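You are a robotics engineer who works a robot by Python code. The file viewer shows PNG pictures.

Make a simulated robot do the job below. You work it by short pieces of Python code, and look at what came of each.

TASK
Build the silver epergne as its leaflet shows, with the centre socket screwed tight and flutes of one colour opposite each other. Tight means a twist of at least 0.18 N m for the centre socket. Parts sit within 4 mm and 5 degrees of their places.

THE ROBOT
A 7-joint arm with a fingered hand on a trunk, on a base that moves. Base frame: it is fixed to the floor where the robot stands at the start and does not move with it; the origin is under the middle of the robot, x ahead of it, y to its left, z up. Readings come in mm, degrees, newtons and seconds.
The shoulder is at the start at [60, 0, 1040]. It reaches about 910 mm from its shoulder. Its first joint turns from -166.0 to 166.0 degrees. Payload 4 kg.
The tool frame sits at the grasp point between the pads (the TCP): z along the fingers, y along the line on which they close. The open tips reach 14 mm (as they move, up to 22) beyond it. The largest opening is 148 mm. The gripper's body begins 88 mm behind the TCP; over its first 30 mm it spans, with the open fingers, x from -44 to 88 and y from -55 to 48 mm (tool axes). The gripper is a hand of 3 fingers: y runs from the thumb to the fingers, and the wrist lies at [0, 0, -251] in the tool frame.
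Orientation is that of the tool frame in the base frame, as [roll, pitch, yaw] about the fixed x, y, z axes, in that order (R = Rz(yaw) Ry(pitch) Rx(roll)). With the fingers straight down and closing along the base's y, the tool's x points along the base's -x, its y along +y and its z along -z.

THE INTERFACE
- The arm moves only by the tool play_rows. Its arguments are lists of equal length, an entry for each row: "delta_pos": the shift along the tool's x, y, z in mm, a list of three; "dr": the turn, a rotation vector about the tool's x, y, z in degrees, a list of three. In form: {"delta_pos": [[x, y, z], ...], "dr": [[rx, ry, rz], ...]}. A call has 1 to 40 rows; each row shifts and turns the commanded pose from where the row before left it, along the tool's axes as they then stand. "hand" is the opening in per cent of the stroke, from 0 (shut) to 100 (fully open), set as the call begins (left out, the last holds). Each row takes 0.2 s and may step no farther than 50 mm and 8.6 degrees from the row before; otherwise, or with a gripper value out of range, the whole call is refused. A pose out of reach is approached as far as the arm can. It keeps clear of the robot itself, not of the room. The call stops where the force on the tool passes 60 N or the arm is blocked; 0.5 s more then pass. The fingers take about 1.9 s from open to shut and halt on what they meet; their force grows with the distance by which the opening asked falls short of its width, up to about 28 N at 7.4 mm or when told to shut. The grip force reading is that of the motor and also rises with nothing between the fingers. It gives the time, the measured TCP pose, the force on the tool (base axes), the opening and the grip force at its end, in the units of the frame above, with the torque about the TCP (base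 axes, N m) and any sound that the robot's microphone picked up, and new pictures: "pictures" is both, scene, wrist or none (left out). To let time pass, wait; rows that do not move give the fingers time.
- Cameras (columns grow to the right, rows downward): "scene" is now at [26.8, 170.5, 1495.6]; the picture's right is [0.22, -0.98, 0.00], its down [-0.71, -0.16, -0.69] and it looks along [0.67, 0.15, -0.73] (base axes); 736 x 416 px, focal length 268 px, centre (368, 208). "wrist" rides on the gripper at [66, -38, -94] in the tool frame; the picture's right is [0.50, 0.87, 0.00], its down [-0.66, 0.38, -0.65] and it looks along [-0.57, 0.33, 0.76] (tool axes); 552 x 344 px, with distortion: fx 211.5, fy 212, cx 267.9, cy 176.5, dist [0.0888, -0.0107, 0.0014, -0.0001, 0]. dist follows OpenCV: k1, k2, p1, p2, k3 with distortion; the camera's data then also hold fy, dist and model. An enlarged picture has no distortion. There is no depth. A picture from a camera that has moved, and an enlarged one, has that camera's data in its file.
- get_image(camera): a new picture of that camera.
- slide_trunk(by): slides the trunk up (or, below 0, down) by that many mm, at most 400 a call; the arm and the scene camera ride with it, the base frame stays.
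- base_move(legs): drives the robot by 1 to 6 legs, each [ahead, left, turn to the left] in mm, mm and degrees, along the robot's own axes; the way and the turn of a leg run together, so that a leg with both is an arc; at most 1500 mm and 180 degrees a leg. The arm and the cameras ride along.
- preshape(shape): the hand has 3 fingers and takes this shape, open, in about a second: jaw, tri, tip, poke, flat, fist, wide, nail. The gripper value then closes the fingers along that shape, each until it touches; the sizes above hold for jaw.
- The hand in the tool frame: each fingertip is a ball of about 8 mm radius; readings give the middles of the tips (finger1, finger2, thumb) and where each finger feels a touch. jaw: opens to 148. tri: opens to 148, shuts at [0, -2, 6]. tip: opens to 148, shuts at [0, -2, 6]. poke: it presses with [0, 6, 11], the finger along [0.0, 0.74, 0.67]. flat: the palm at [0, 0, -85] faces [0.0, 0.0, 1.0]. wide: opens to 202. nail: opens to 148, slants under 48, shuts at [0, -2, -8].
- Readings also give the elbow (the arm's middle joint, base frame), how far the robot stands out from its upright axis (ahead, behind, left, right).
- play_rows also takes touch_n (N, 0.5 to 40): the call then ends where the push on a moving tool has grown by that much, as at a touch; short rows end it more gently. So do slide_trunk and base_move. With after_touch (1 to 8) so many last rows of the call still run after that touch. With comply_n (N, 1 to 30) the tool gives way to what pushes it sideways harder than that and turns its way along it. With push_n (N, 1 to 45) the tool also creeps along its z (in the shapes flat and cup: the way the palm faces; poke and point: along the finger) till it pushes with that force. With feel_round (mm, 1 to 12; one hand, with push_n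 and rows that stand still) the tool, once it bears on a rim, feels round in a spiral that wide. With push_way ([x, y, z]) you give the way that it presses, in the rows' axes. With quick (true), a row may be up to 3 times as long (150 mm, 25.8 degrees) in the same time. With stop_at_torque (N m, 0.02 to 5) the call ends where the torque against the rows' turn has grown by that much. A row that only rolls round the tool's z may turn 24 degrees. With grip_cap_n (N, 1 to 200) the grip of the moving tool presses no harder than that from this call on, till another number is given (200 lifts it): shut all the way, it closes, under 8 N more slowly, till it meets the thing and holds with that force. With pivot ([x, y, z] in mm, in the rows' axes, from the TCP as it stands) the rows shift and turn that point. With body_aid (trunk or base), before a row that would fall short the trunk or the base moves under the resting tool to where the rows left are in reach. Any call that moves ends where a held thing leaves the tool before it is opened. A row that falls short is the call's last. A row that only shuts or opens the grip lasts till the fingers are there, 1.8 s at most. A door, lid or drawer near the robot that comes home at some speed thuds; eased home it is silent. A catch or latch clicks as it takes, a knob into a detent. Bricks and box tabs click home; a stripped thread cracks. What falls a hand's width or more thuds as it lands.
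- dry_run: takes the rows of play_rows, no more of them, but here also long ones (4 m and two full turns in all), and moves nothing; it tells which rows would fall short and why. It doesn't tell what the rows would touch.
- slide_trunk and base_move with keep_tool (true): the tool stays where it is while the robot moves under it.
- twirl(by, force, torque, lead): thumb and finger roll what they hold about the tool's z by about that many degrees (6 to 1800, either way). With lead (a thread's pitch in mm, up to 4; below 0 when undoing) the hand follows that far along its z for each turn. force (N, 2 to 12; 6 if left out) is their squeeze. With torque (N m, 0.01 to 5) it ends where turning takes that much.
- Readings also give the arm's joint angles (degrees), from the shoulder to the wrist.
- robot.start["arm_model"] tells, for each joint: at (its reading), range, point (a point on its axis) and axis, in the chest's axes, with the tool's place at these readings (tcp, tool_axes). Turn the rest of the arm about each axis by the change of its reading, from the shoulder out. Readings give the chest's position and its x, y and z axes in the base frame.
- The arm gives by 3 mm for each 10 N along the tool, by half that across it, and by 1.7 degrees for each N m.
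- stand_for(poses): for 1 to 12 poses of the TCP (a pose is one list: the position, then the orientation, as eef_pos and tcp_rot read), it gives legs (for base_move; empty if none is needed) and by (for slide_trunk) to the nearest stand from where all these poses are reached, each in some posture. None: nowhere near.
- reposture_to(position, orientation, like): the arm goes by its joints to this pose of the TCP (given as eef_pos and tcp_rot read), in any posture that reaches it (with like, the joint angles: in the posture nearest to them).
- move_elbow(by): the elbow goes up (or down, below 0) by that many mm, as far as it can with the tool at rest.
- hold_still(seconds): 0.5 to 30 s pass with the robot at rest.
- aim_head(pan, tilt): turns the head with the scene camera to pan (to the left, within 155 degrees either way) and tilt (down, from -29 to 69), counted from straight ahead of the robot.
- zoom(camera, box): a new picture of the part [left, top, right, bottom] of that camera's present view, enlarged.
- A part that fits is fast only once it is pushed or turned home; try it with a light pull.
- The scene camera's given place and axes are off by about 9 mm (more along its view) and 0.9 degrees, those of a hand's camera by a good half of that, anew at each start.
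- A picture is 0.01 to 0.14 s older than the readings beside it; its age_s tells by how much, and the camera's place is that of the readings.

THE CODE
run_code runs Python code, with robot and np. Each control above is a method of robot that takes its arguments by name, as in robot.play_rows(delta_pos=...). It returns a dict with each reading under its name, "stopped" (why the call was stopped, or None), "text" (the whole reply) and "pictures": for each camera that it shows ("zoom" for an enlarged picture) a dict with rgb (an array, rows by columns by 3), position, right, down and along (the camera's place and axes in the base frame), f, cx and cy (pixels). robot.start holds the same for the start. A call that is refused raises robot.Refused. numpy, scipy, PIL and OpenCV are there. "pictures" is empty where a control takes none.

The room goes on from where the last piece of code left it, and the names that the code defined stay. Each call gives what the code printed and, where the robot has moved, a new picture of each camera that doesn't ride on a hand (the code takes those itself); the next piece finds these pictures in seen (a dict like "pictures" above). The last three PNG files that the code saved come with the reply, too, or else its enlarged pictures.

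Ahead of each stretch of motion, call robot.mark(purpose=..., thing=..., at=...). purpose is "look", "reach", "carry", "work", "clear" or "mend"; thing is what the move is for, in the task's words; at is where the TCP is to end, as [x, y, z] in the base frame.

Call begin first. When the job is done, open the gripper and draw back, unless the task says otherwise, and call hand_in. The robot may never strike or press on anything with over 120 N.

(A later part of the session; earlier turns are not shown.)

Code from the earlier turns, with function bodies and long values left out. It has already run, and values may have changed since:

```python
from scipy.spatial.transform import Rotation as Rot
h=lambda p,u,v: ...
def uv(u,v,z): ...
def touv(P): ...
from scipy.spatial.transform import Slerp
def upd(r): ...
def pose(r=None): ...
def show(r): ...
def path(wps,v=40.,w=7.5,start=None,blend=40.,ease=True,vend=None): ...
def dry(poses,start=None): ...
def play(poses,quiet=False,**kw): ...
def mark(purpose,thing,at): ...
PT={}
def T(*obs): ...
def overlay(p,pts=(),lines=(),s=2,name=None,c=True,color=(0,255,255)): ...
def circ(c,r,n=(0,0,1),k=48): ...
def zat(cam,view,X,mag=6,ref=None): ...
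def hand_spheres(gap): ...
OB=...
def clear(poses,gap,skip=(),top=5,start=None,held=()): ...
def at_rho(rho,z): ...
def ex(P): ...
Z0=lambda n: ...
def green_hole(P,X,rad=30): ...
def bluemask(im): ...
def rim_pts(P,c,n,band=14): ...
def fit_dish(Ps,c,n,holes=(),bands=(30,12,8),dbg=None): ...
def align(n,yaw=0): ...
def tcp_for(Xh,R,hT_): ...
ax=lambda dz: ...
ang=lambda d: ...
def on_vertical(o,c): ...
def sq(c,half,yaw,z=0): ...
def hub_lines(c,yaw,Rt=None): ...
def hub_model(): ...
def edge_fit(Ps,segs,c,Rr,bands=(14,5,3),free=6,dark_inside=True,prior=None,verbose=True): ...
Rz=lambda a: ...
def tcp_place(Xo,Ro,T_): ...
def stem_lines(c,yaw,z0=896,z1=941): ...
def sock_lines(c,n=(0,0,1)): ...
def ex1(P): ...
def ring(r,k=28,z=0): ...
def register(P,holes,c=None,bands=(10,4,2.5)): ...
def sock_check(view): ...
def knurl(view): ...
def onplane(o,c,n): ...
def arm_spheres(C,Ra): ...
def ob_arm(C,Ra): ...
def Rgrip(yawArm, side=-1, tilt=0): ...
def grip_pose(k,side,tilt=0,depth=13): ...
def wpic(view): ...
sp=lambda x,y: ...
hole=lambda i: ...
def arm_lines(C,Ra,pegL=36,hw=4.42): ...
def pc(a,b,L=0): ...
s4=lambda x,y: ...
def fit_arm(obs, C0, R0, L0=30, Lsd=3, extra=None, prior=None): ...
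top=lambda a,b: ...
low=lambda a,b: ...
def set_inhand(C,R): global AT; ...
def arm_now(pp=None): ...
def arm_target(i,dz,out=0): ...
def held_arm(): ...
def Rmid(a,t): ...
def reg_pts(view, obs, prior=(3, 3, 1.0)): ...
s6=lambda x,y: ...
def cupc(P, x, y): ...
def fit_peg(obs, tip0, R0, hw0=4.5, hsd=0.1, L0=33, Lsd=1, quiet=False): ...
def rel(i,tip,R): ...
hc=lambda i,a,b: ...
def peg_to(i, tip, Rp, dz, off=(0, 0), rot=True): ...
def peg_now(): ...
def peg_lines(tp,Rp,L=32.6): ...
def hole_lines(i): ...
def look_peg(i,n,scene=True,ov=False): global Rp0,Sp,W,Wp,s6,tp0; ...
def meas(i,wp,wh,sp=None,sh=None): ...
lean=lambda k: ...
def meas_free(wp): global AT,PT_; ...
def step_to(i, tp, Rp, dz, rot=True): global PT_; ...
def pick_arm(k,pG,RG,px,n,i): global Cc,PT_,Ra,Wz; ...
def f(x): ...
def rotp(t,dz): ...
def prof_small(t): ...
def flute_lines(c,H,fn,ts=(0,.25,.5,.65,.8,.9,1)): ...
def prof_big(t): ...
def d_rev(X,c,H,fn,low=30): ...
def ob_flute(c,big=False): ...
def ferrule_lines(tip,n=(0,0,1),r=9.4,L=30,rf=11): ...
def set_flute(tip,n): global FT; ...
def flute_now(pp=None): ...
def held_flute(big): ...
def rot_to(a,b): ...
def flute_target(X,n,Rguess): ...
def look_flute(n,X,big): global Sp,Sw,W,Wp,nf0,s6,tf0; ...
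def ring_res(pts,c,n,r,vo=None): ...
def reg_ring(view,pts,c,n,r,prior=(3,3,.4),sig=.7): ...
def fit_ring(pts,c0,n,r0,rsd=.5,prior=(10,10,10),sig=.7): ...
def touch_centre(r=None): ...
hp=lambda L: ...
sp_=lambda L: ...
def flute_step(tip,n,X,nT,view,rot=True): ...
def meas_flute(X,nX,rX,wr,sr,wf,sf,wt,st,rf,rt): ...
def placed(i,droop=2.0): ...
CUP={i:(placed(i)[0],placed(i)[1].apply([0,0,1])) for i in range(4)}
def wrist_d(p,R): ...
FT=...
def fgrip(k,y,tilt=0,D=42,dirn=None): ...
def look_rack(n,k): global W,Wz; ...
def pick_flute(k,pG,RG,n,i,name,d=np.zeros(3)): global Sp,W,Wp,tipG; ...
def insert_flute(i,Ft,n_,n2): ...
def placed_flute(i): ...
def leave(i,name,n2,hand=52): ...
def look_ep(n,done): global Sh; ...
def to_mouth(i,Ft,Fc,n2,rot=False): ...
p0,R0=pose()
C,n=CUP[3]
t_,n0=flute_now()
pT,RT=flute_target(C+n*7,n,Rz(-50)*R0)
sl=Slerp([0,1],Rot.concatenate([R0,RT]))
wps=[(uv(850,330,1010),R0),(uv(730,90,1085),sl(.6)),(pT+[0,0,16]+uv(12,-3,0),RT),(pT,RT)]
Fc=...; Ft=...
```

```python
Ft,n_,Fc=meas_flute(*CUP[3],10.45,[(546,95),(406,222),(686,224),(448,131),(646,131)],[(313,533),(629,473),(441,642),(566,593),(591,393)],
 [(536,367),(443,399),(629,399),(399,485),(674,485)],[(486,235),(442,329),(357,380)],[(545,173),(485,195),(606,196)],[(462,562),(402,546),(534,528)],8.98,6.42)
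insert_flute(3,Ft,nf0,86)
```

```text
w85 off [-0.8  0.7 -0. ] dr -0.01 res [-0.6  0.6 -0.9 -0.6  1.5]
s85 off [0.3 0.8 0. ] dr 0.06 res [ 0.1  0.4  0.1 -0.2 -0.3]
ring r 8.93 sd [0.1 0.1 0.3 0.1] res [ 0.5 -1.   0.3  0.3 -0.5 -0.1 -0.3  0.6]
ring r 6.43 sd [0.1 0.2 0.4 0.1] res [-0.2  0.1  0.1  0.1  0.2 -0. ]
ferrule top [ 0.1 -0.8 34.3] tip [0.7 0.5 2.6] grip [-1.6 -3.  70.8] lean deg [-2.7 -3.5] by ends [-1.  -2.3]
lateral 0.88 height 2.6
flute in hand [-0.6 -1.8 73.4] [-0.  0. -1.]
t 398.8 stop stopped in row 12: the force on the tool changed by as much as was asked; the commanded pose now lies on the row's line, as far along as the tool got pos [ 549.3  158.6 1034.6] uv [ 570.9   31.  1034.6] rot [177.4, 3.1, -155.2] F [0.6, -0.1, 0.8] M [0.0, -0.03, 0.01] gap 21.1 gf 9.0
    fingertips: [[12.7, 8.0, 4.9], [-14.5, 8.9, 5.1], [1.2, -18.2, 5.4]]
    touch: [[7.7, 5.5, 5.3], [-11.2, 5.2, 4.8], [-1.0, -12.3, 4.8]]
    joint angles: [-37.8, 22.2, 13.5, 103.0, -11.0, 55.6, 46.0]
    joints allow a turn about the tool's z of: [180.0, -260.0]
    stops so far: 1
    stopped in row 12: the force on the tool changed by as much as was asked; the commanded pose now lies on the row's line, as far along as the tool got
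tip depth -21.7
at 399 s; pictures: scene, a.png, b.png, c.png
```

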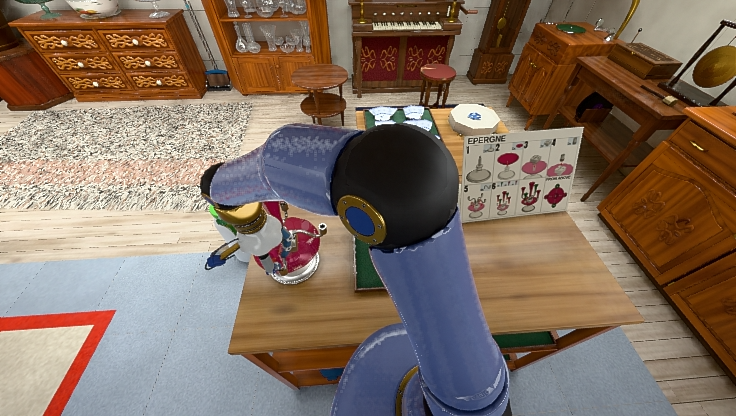

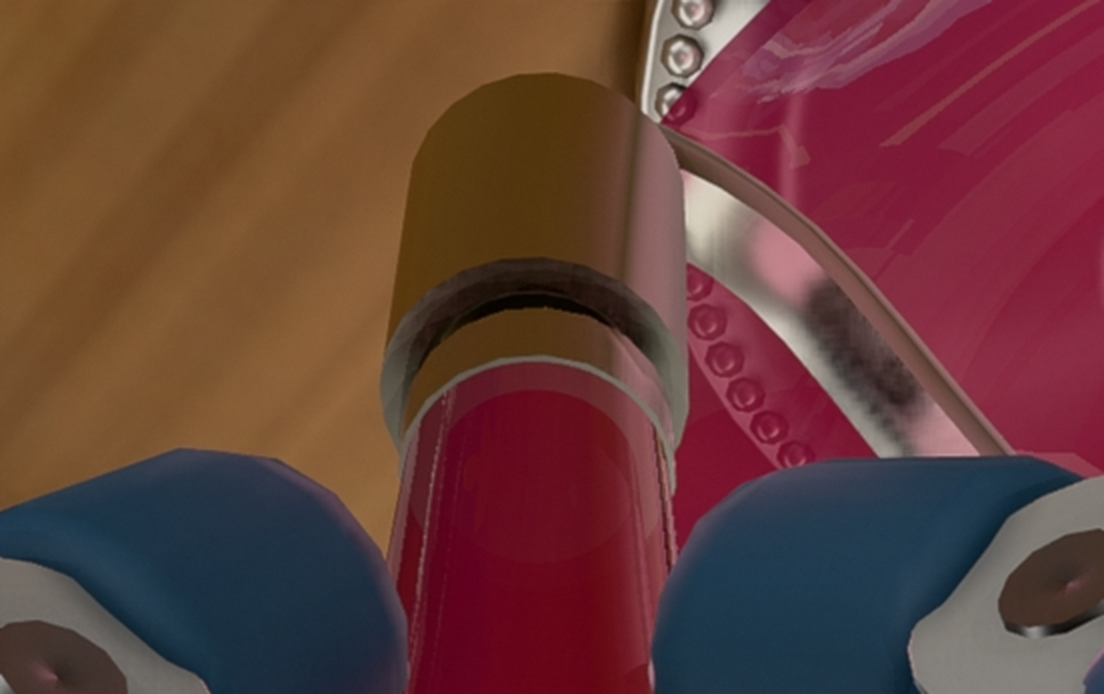

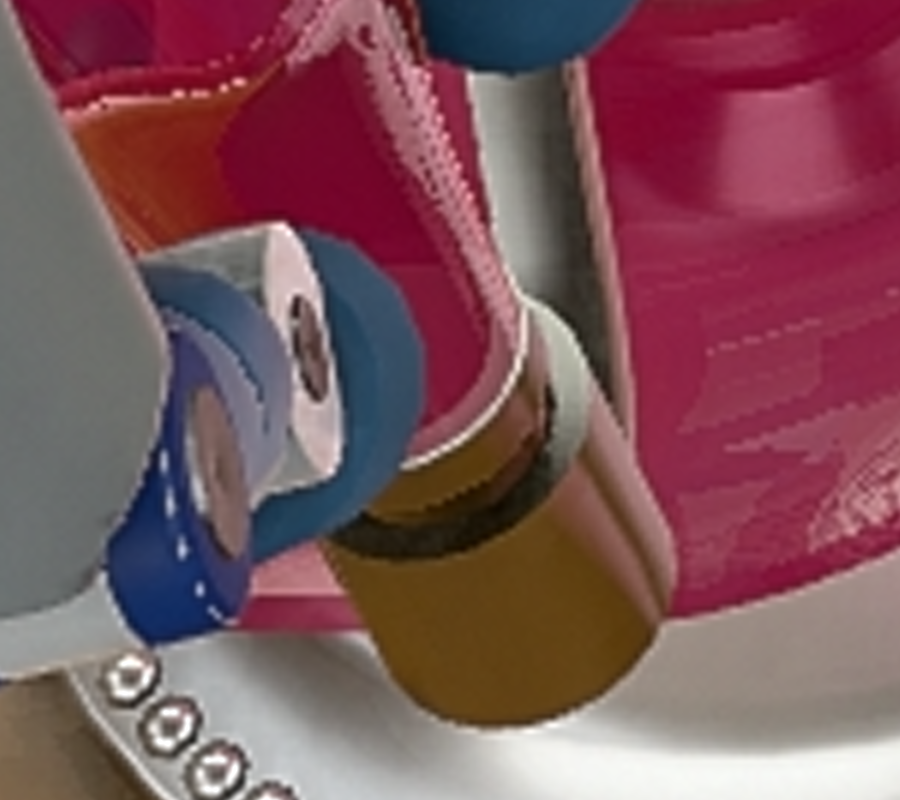

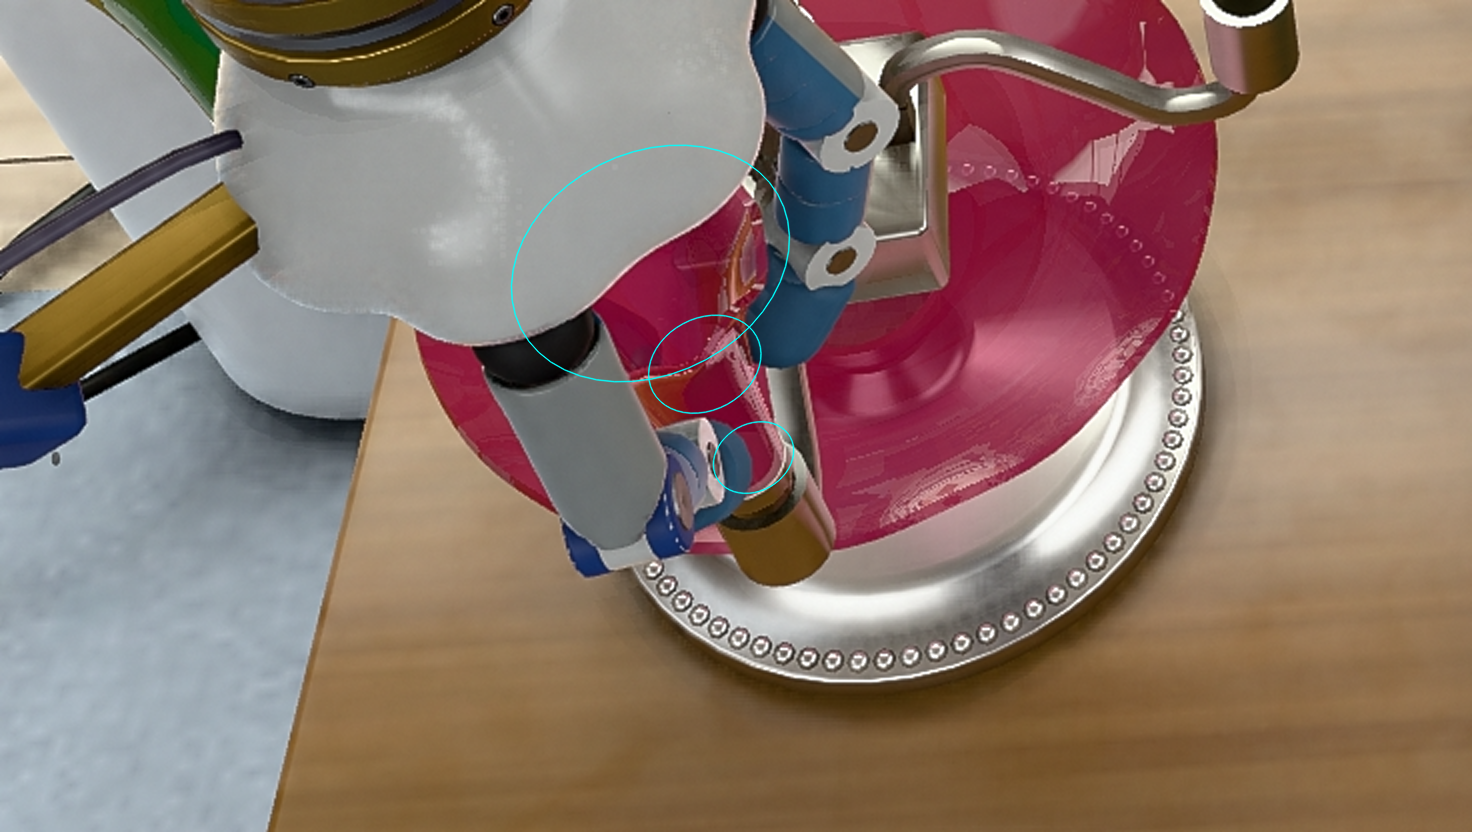

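```python
placed_flute(3)
p0,R0=pose(); n=CUP[3][1]; pG,RG=fgrip('fG1',80,12); sl=Slerp([0,1],Rot.concatenate([R0,RG])); print(wrist_d(pG,RG),wrist_d(pG+[0,0,64],RG))
up=[(p0+n*z,R0) for z in(10,34,58,74)]
wps=[(uv(690,25,1110),sl(.15)),(uv(790,190,1070),sl(.6)),(pG+[0,0,100]+uv(0,-40,0),RG),(pG+[0,0,80]+uv(0,-4,0),RG),(pG+[0,0,64],RG)]
Pp=up+path(wps,v=44,w=8,blend=45,start=up[-1]); print(len(Pp),dry(Pp+[(pG,RG)])[:100]); clear(Pp+[(pG+[0,0,z],RG) for z in(45,30,15,0)],76,top=6)
FTs=FT; FT=(RG.inv().apply(PT['fG1']-[0,0,31]-pG),RG.inv().apply([0,0,1.]))
for dy in(0,15,30):
    pT,RT=flute_target(CUP[0][0]-CUP[0][1]*22,CUP[0][1],Rz(dy)*RG); clear([(pT+[0,0,z],RT) for z in(20,40,60,75)],76,start=(pT,RT),top=3)
FT=FTs
```

```text
650.3652505727291 654.5943396481372
19 every row is in reach
fingertips at the last pose, as now bent (base frame): [[668.0, 582.0, 897.0],
clear [((10.2, 'f2', 23), 'fG1'), ((10.5, 'f2', 3), 'p3'), ((39.9, 'th', 23), 'rack2'), ((40.4, 'palm', 1), 'big'), ((43.0, 'f1', 23), 'rack1'), ((49.3, 'f1', 23), 'trayN')]
clear [((26.4, 'f1', 4), 'big'), ((46.6, 'f1', 1), 'armP0'), ((58.4, 'f1', 1), 'p3')]
clear [((41.8, 'f1', 4), 'big'), ((49.9, 'f1', 1), 'armP0'), ((58.0, 'f1', 1), 'p3')]
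clear [((50.0, 'f1', 1), 'armP0'), ((51.6, 'f2', 4), 'big'), ((64.2, 'f1', 1), 'p3')]
at 399 s; pictures: scene
```

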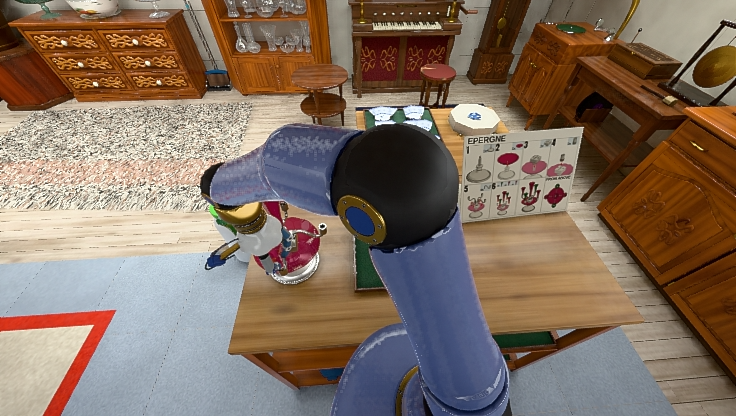

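```python
for y in(20,35,80,140):
    pG,RG=fgrip('fG1',y,12); S=hand_spheres(21); print(y,[[round(float(OB['fG1']((pG+RG.apply(s[0]))[None])[0]-s[1]),1) for s in S[9*j:9*j+9]] for j in range(3)])
pG,RG=fgrip('fG1',22,12); sl=Slerp([0,1],Rot.concatenate([R0,RG]))
wps=[(uv(700,20,1110),sl(.15)),(uv(800,190,1070),sl(.6)),(pG+[0,0,100]+uv(0,-40,0),RG),(pG+[0,0,80]+uv(0,-4,0),RG),(pG+[0,0,64],RG)]
Pp=up+path(wps,v=44,w=8,blend=45,start=up[-1]); print(len(Pp),dry(Pp+[(pG,RG)])[:100]); clear(Pp+[(pG+[0,0,z],RG) for z in(45,30,15,0)],76,top=6)
```

```text
20 [[-0.8, 0.9, 2.2, 3.3, 4.2, 3.6, 7.4, 11.6, 24.4], [-0.7, 1.0, 2.5, 3.7, 4.7, 4.3, 8.0, 11.8, 24.3], [-0.2, 3.2, 6.5, 9.6, 14.7, 18.2, 21.2, 19.8, 26.5]]
35 [[-0.6, 1.4, 3.2, 4.6, 6.1, 6.1, 9.7, 12.3, 24.1], [-0.8, 0.5, 1.6, 2.4, 2.9, 1.9, 6.0, 11.4, 24.8], [-0.2, 3.1, 6.4, 9.6, 14.6, 18.0, 21.0, 19.6, 26.4]]
80 [[-0.2, 2.7, 5.4, 7.9, 11.6, 13.7, 16.5, 16.3, 24.9], [-1.3, -0.3, 0.4, 0.6, -0.2, -1.8, 3.3, 11.7, 26.6], [-0.2, 2.8, 5.5, 8.1, 12.0, 14.3, 17.1, 16.7, 25.0]]
140 [[-0.2, 3.2, 6.5, 9.6, 14.7, 18.2, 21.2, 19.8, 26.5], [-0.8, 0.9, 2.2, 3.3, 4.2, 3.6, 7.4, 11.6, 24.4], [-0.7, 1.0, 2.5, 3.7, 4.7, 4.3, 8.0, 11.8, 24.3]]
20 every row is in reach
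fingertips at the last pose, as now bent (base frame): [[663.0, 595.0, 900.0],
clear [((10.5, 'f2', 3), 'p3'), ((11.5, 'th', 21), 'fG1'), ((33.2, 'th', 24), 'rack1'), ((40.4, 'palm', 1), 'big'), ((50.4, 'th', 1), 'armP3'), ((53.7, 'th', 24), 'trayfloor')]
at 399 s; pictures: scene
```

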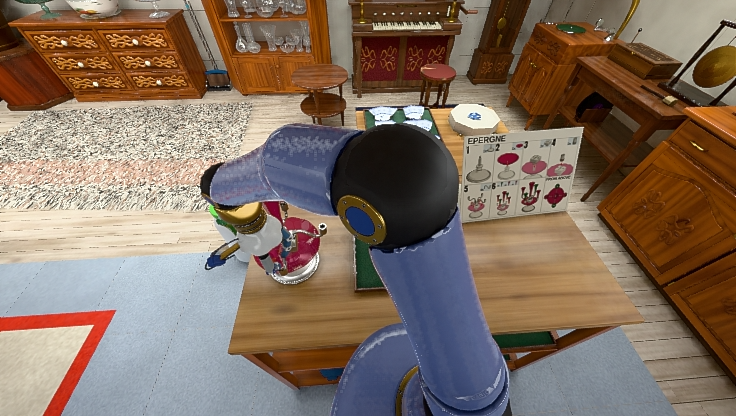

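```python
up=leave(3,'small red flute',87)
mark('reach','green flute',pG)
r=play(up+path(wps,v=44,w=8,blend=45,start=up[-1])); look_rack(87,'fG1'); look_ep(87,[1,2,3])
```

```text
gap 77.0 [0.3, 0.4, 0.2]
t 405.3 stop None pos [682.2 591.3 965.9] uv [797.7 422.7 965.9] rot [168.2, 0.1, -157.7] F [0.1, 0.0, 0.1] M [-0.01, -0.01, 0.0] gap 77.1 gf 0.1
    fingertips: [[40.3, 22.9, 6.9], [-40.4, 23.1, 5.9], [-0.3, -46.8, 6.5]]
    joint angles: [-7.1, 67.7, 0.7, 32.5, -0.5, 68.0, -0.6]
    joints allow a turn about the tool's z of: [180.0, -180.0]
    stops so far: 1
at 405 s; pictures: scene, a.png, b.png
```

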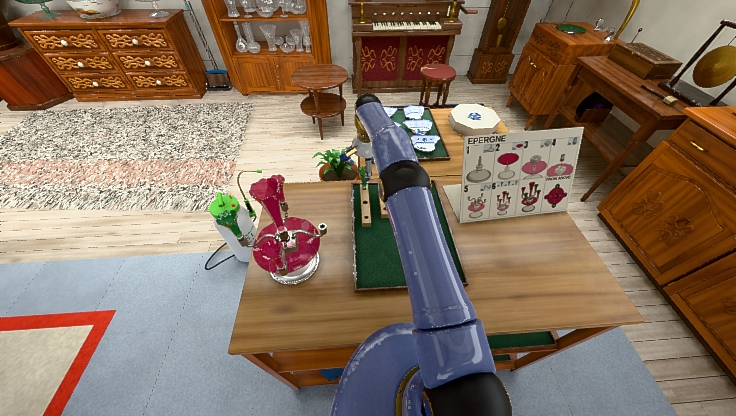

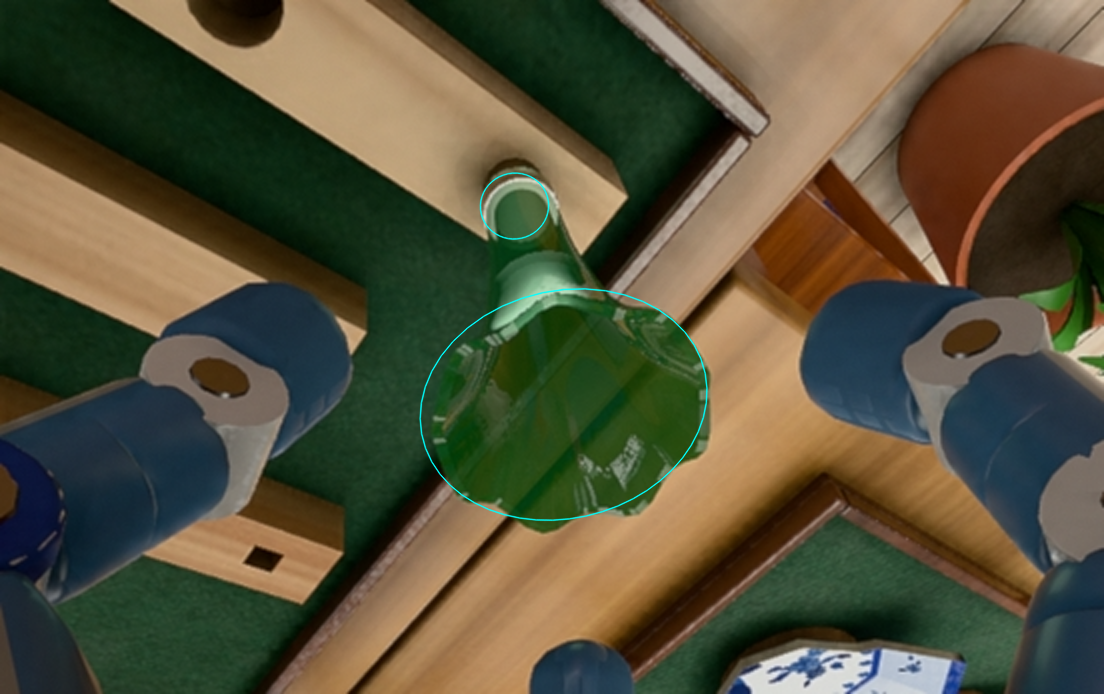

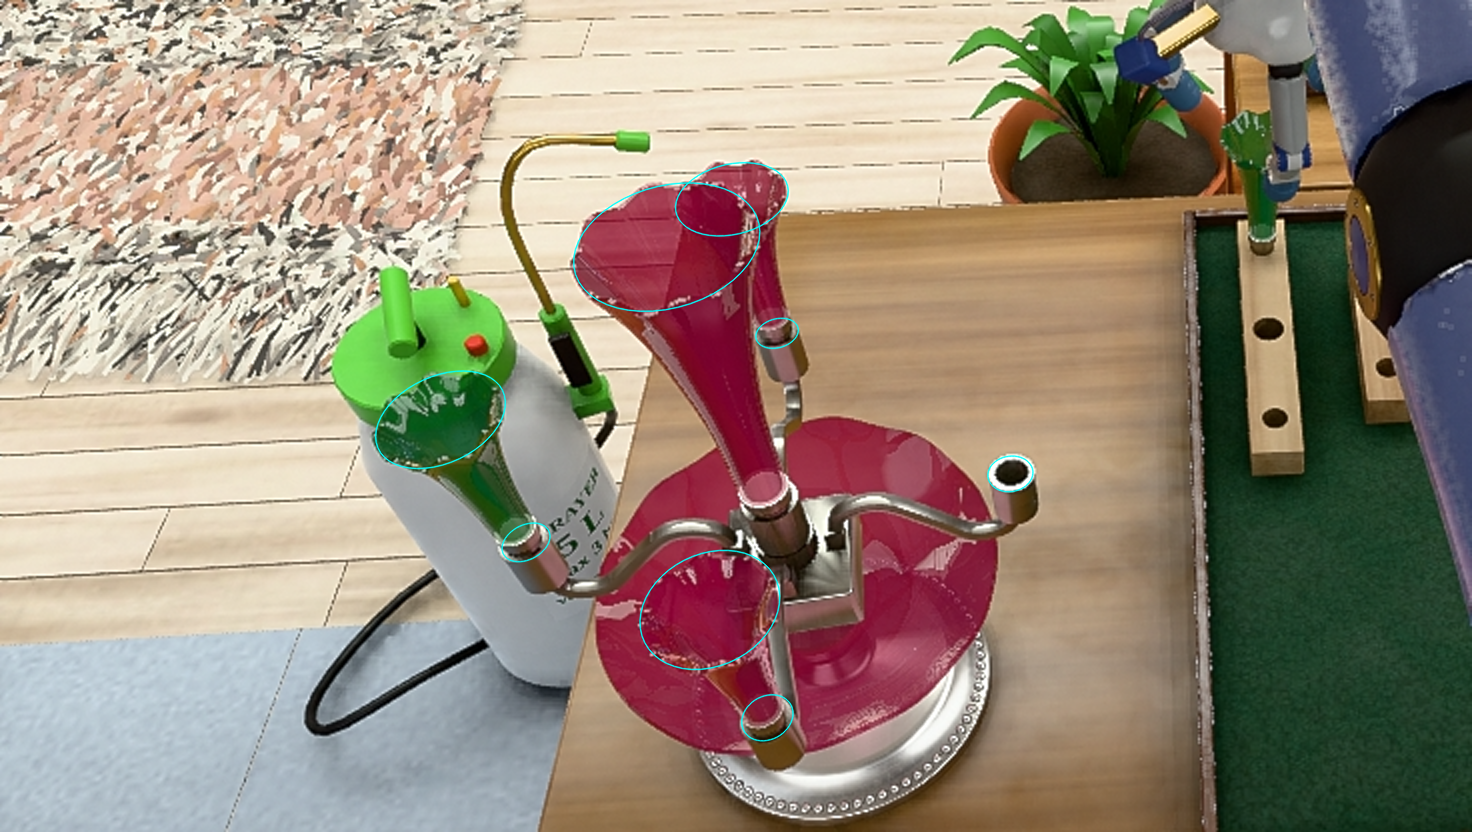

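```python
pick_flute('fG1',pG,RG,88,0,'green flute',uv(0,1.7,0))
```

```text
None [-4.1  1.   0.3]
t 412.1 stop None pos [675.1 593.5 904.2] uv [791.3 426.4 904.2] rot [167.8, 0.1, -158.3] F [0.6, -0.6, -0.2] M [-0.01, 0.01, 0.0] gap 21.3 gf 5.4
    mean force: [0.17, 0.0, -0.01]
    fingertips: [[15.4, 7.3, 5.3], [-16.4, 9.1, 6.7], [0.2, -17.7, 4.5]]
    touch: [[10.2, 4.8, 4.5], [-10.8, 7.6, 4.7], [-0.1, -12.2, 6.2]]
    joint angles: [-7.6, 71.7, 0.4, 35.3, -0.6, 60.7, 0.4]
    joints allow a turn about the tool's z of: [180.0, -180.0]
    stops so far: 1
at 412 s; pictures: scene
```

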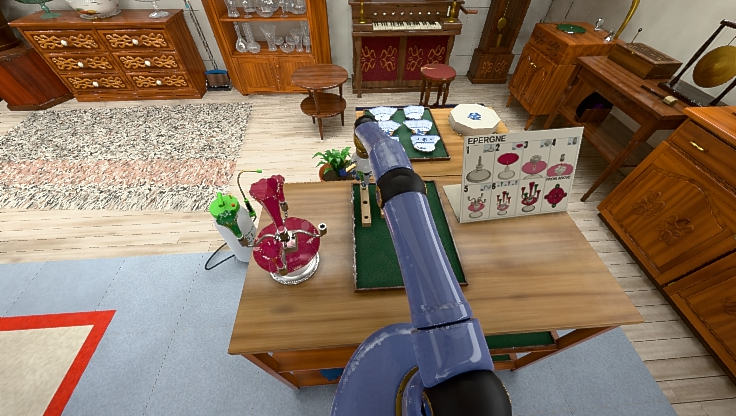

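```python
r=upd(robot.play_rows(**Z0(2),hand=0,grip_cap_n=9)); show(r)
if r['gripper_force']>7.5:
    p,R=pose(); gc=p+R.apply(touch_centre()); set_flute(np.r_[gc[:2],PT['fG1'][2]-31.5],[0,0,1])
    mark('carry','green flute',flute_target(CUP[0][0]-CUP[0][1]*22,CUP[0][1],Rz(80)*R)[0])
    r=play([(p+[0,0,d],R) for d in(2,6,12,20,29,38,44)]); OB.pop('fG1',None)
    tipG,nG=flute_now(); W=wpic('w88'); Wp=zat('wrist','w88',tipG+[0,0,35],3,W)
    L_=ferrule_lines(tipG,nG,6.6,31.5,9)+[tipG+align(nG).inv().apply(circ([0,0,110.5],25))]
    overlay(Wp,lines=L_,s=2,name='a.png')
    Sp=zat('scene','s88',tipG+[0,0,45],6); overlay(Sp,lines=L_,s=2,name='b.png')
```

```text
t 412.6 stop None pos [675.1 593.5 904.2] uv [791.3 426.4 904.2] rot [167.8, 0.1, -158.3] F [-0.2, 0.0, 0.2] M [-0.02, -0.06, 0.03] gap 21.2 gf 6.2
    mean force: [0.33, -0.24, -0.29]
    fingertips: [[15.4, 7.3, 5.3], [-16.4, 9.1, 6.7], [0.2, -17.7, 4.5]]
    touch: [[9.8, 5.3, 3.7], [-10.6, 6.3, 4.9], [-0.4, -11.8, 6.3]]
    joint angles: [-7.6, 71.7, 0.4, 35.3, -0.6, 60.7, 0.4]
    joints allow a turn about the tool's z of: [180.0, -180.0]
    stops so far: 1
at 413 s; pictures: scene
```

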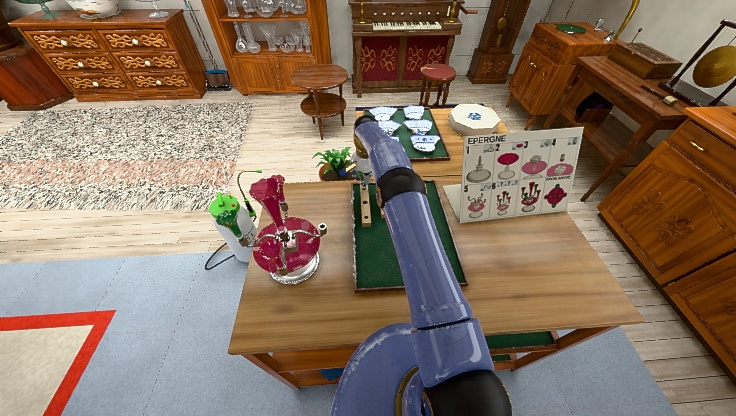

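```python
W=wpic('w88'); Wz=zat('wrist','w88',PT['fG1']+[0,0,45],1.7,W)
overlay(Wz,lines=flute_lines(PT['fG1'],79,prof_small,(0,1)),s=2,name='a.png')
Sp=zat('scene','s88',PT['fG1']+[0,0,35],6); overlay(Sp,lines=flute_lines(PT['fG1'],79,prof_small,(0,1)),s=2,name='b.png')
```

```text
at 413 s; pictures: a.png, b.png
```

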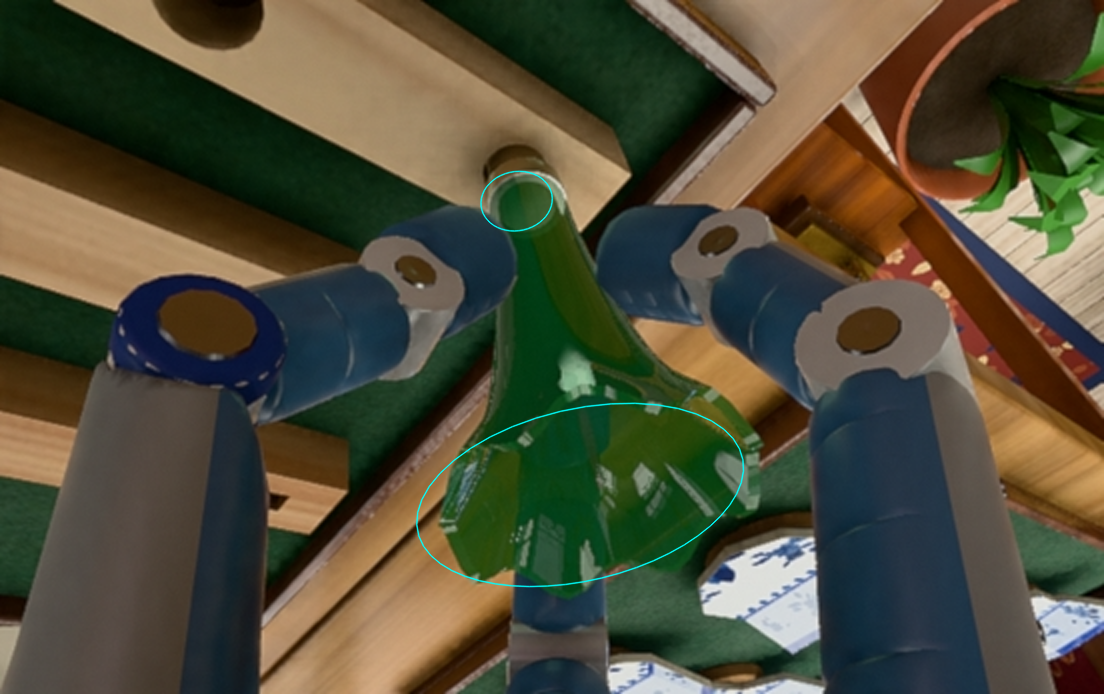

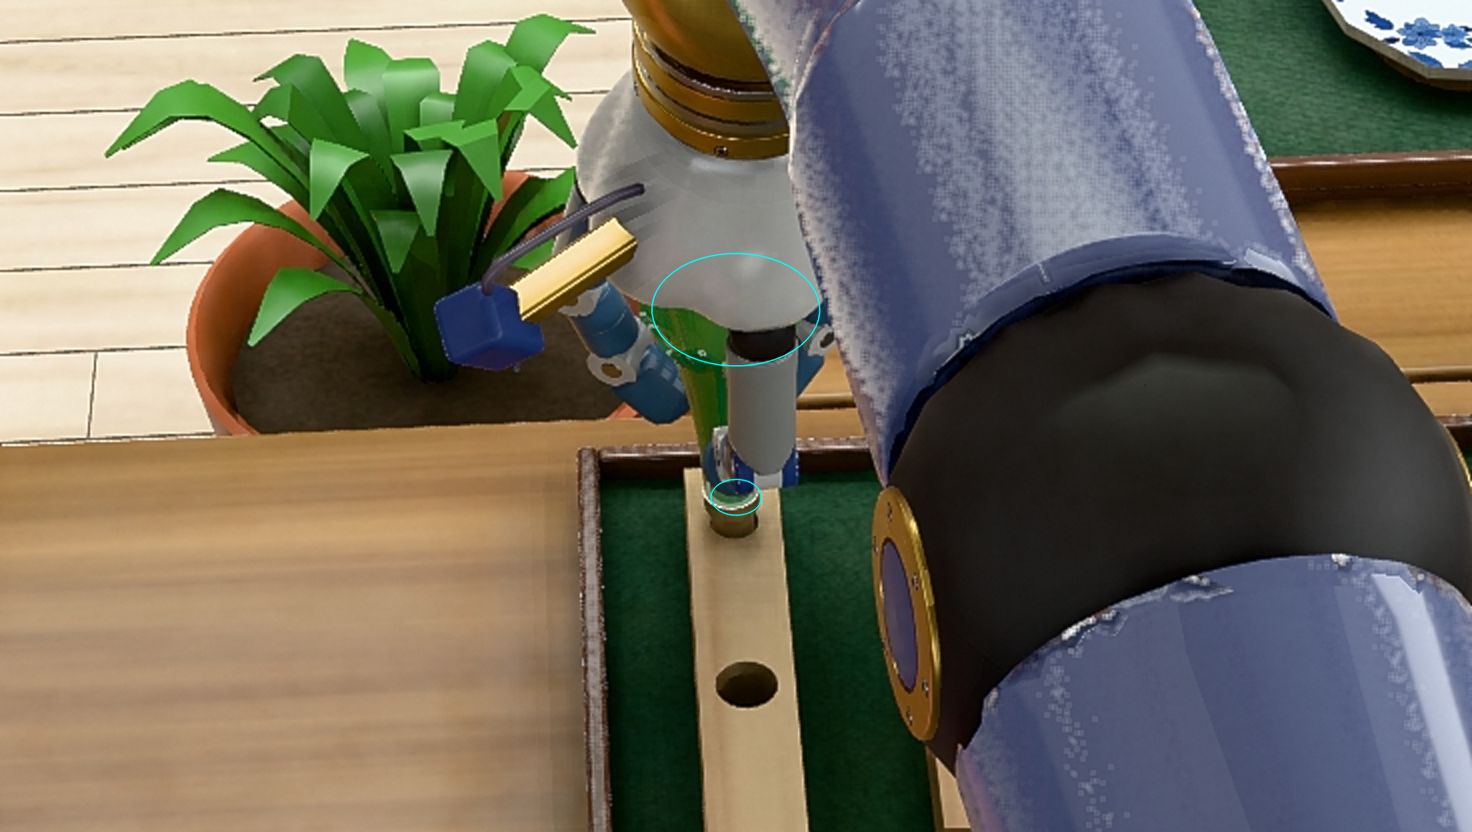

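```python
p,R=pose(); nn=uv(-.05,0,1); set_flute(PT['fG1']+uv(.3,1.2,-31.5),nn)
mark('carry','green flute',flute_target(CUP[0][0]-CUP[0][1]*22,CUP[0][1],Rz(80)*R)[0])
r=play([(p+nn*d,R) for d in(2,6,12,20,29,38,44)]); OB.pop('fG1',None)
tipG,nG=flute_now(); W=wpic('w89'); Wp=zat('wrist','w89',tipG+[0,0,55],2.2,W)
L_=ferrule_lines(tipG,nG,6.6,31.5,9)+[tipG+align(nG).inv().apply(circ([0,0,110.5],25))]
overlay(Wp,lines=L_,s=2,name='a.png')
Sp=zat('scene','s89',tipG+[0,0,45],6); overlay(Sp,lines=L_,s=2,name='b.png')
```

```text
flute in hand [ -4.  -16.6  72.6] [ 0.   0.2 -1. ]
t 414.4 stop None pos [673.7 592.7 950.5] uv [789.8 426.  950.5] rot [167.7, 0.1, -158.3] F [0.6, 0.3, -1.4] M [0.0, -0.02, 0.01] gap 20.5 gf 6.3
    fingertips: [[13.7, 8.1, 4.9], [-15.5, 8.1, 5.9], [0.8, -18.1, 5.9]]
    touch: [[9.9, 5.4, 4.0], [-10.8, 6.2, 5.6], [-0.2, -11.7, 6.4]]
    joint angles: [-7.8, 68.8, 0.4, 33.2, -0.6, 65.6, 0.6]
    joints allow a turn about the tool's z of: [180.0, -180.0]
    stops so far: 1
at 414 s; pictures: scene, a.png, b.png
```

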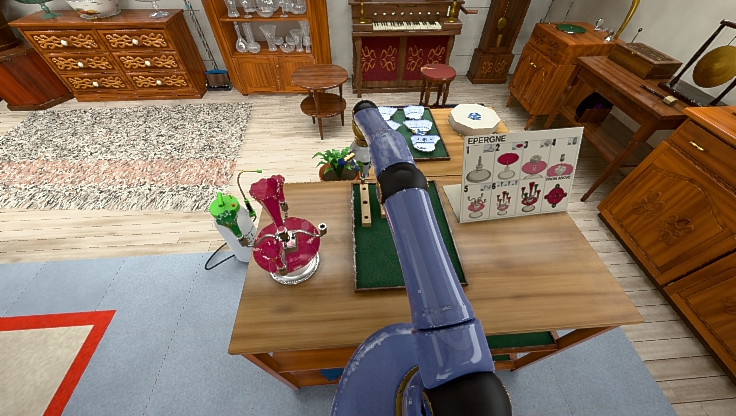

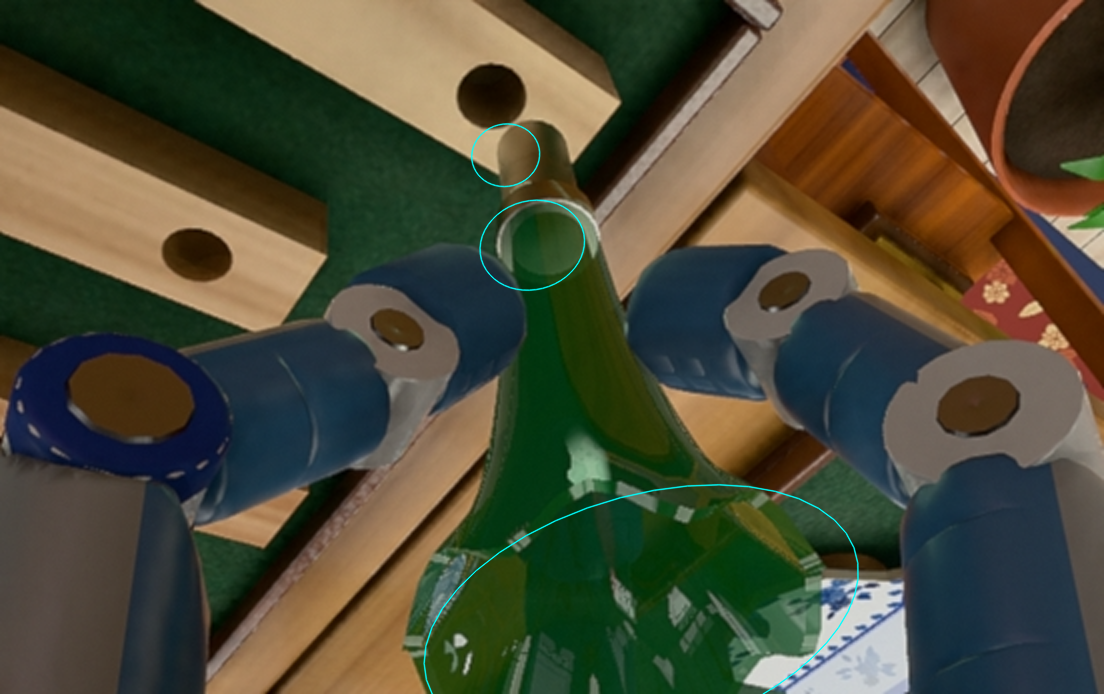

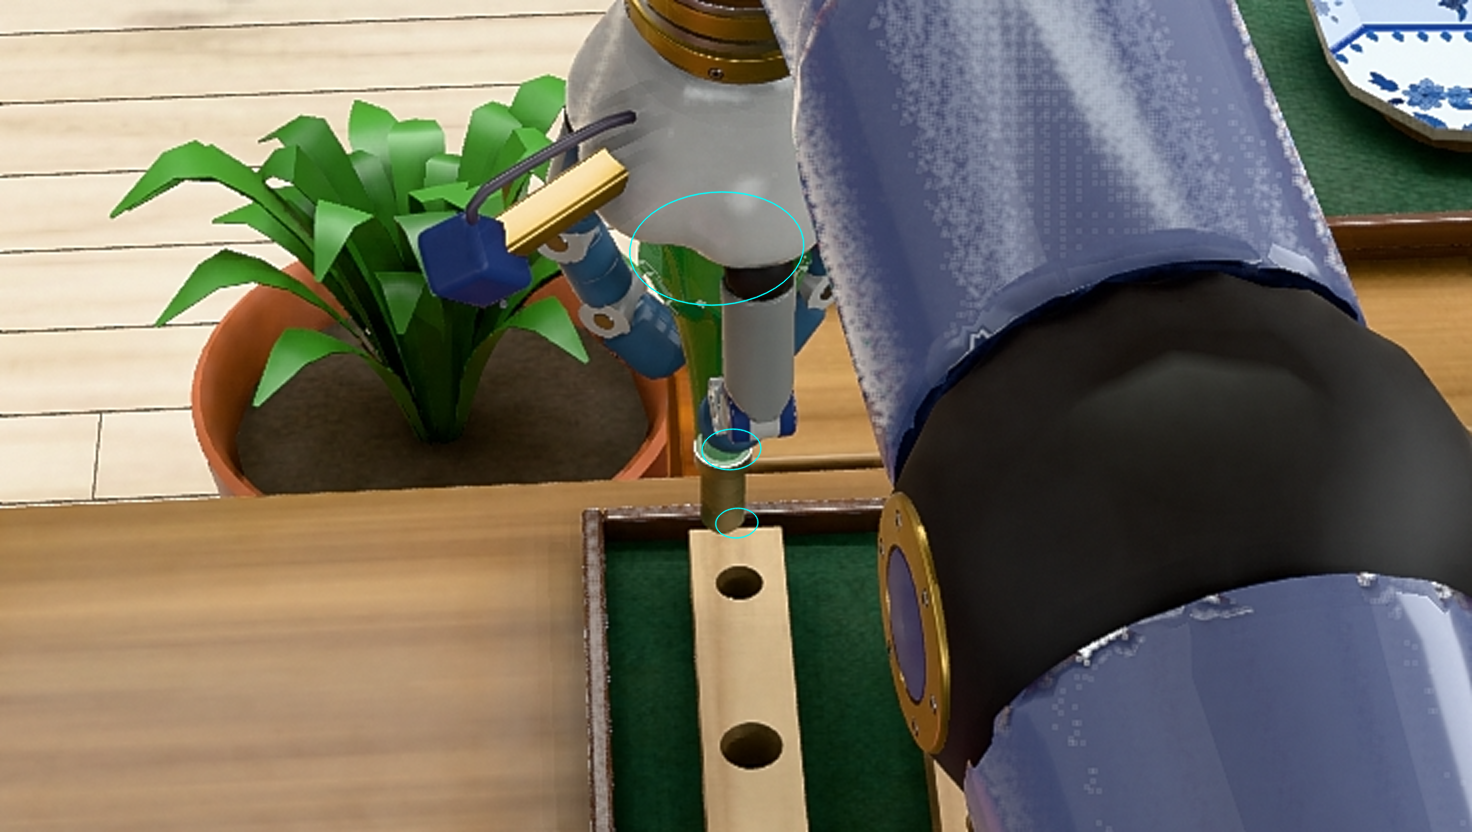

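```python
Xt,_,e1=T(h(Wp,531,153),h(Sp,722,515)); Xf,_,e2=T(h(Wp,548,245),h(Sp,724,450)); gc=pose()[0]+pose()[1].apply(touch_centre())
a=(Xf-Xt)/np.linalg.norm(Xf-Xt); b=(gc-Xt)/np.linalg.norm(gc-Xt); print(touv(Xt-tipG).round(1),np.linalg.norm(Xf-Xt).round(1),np.degrees(touv(a)[:2]).round(1),np.degrees(touv(b)[:2]).round(1),e1,e2)
set_flute(Xf-(a+b)/2*32,a+b)
p0,R0=pose(); C,n=CUP[0]
pT,RT=flute_target(C+n*9,n,Rz(78)*R0); print(touv(pT),RT.as_euler('xyz',degrees=True)); sl=Slerp([0,1],Rot.concatenate([R0,RT]))
wps=[(uv(790,385,1005),R0),(uv(760,250,1085),sl(.6)),(pT+[0,0,16]+uv(12,5,0),RT),(pT,RT)]
Pp=path(wps,v=30,w=7,blend=45); print(len(Pp),dry(Pp+[(pT-n*30,RT),(pT+n*45,RT)])[:200]); clear(Pp,19,held=held_flute(False),top=6)
clear([(pT+n*z,RT) for z in(-15,0,20,45)],76,start=(pT-n*30,RT),top=3)
```

```text
[-4.  3.  1.] 28.8 [ 1.8 -1.5] [ 0.6 -2.1] [0.5 0.5] [0.8 0.8]
flute in hand [ -0.7 -13.4  75.6] [-0.   0.2 -1. ]
[ 669.5  151.  1068.7] [167.7   0.6 -80.3]
16 every row is in reach
fingertips at the last pose, as now bent (base frame): [[614.0, 284.0, 1110.0], [609.0, 313.0, 1110.0], [637.0, 302.0, 1104.0]]
clear [((5.7, 'peg', 16), 'armP0'), ((28.3, 'peg', 1), 'rack1'), ((48.8, 'peg', 1), 'trayfloor'), ((49.9, 'peg', 1), 'trayN'), ((59.1, 'f1', 16), 'big'), ((62.3, 'peg', 1), 'table')]
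clear [((48.7, 'th', 1), 'armP0'), ((49.4, 'f1', 4), 'big'), ((66.3, 'f1', 1), 'p3')]
at 414 s; pictures: scene
```

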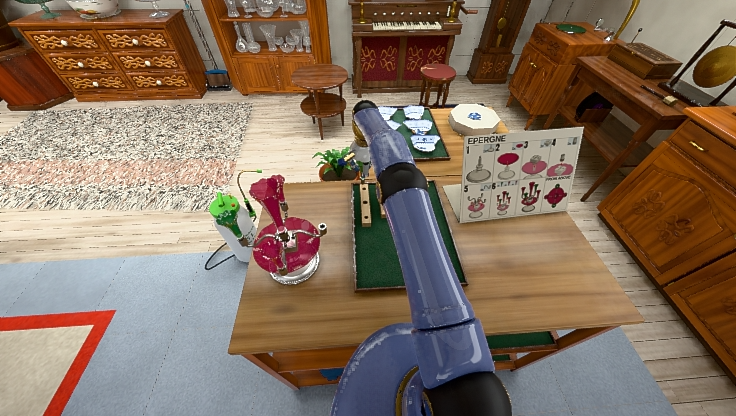

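```python
r=play(Pp); look_flute(90,C,False)
```

```text
t 418.1 stop None pos [ 618.4  299.  1068.5] uv [ 669.8  152.2 1068.5] rot [167.6, 0.7, -80.5] F [-0.8, 0.9, -0.2] M [0.02, 0.0, 0.01] gap 21.0 gf 6.5
    fingertips: [[15.3, 7.7, 5.5], [-16.1, 9.3, 6.2], [-1.0, -18.3, 4.4]]
    touch: [[10.4, 5.0, 5.3], [-11.5, 6.7, 4.2], [0.1, -12.1, 6.0]]
    joint angles: [-0.6, 22.5, 26.9, 99.0, 0.5, 53.9, -60.7]
    joints allow a turn about the tool's z of: [250.0, -160.0]
    stops so far: 1
at 418 s; pictures: scene, a.png, b.png, c.png
```

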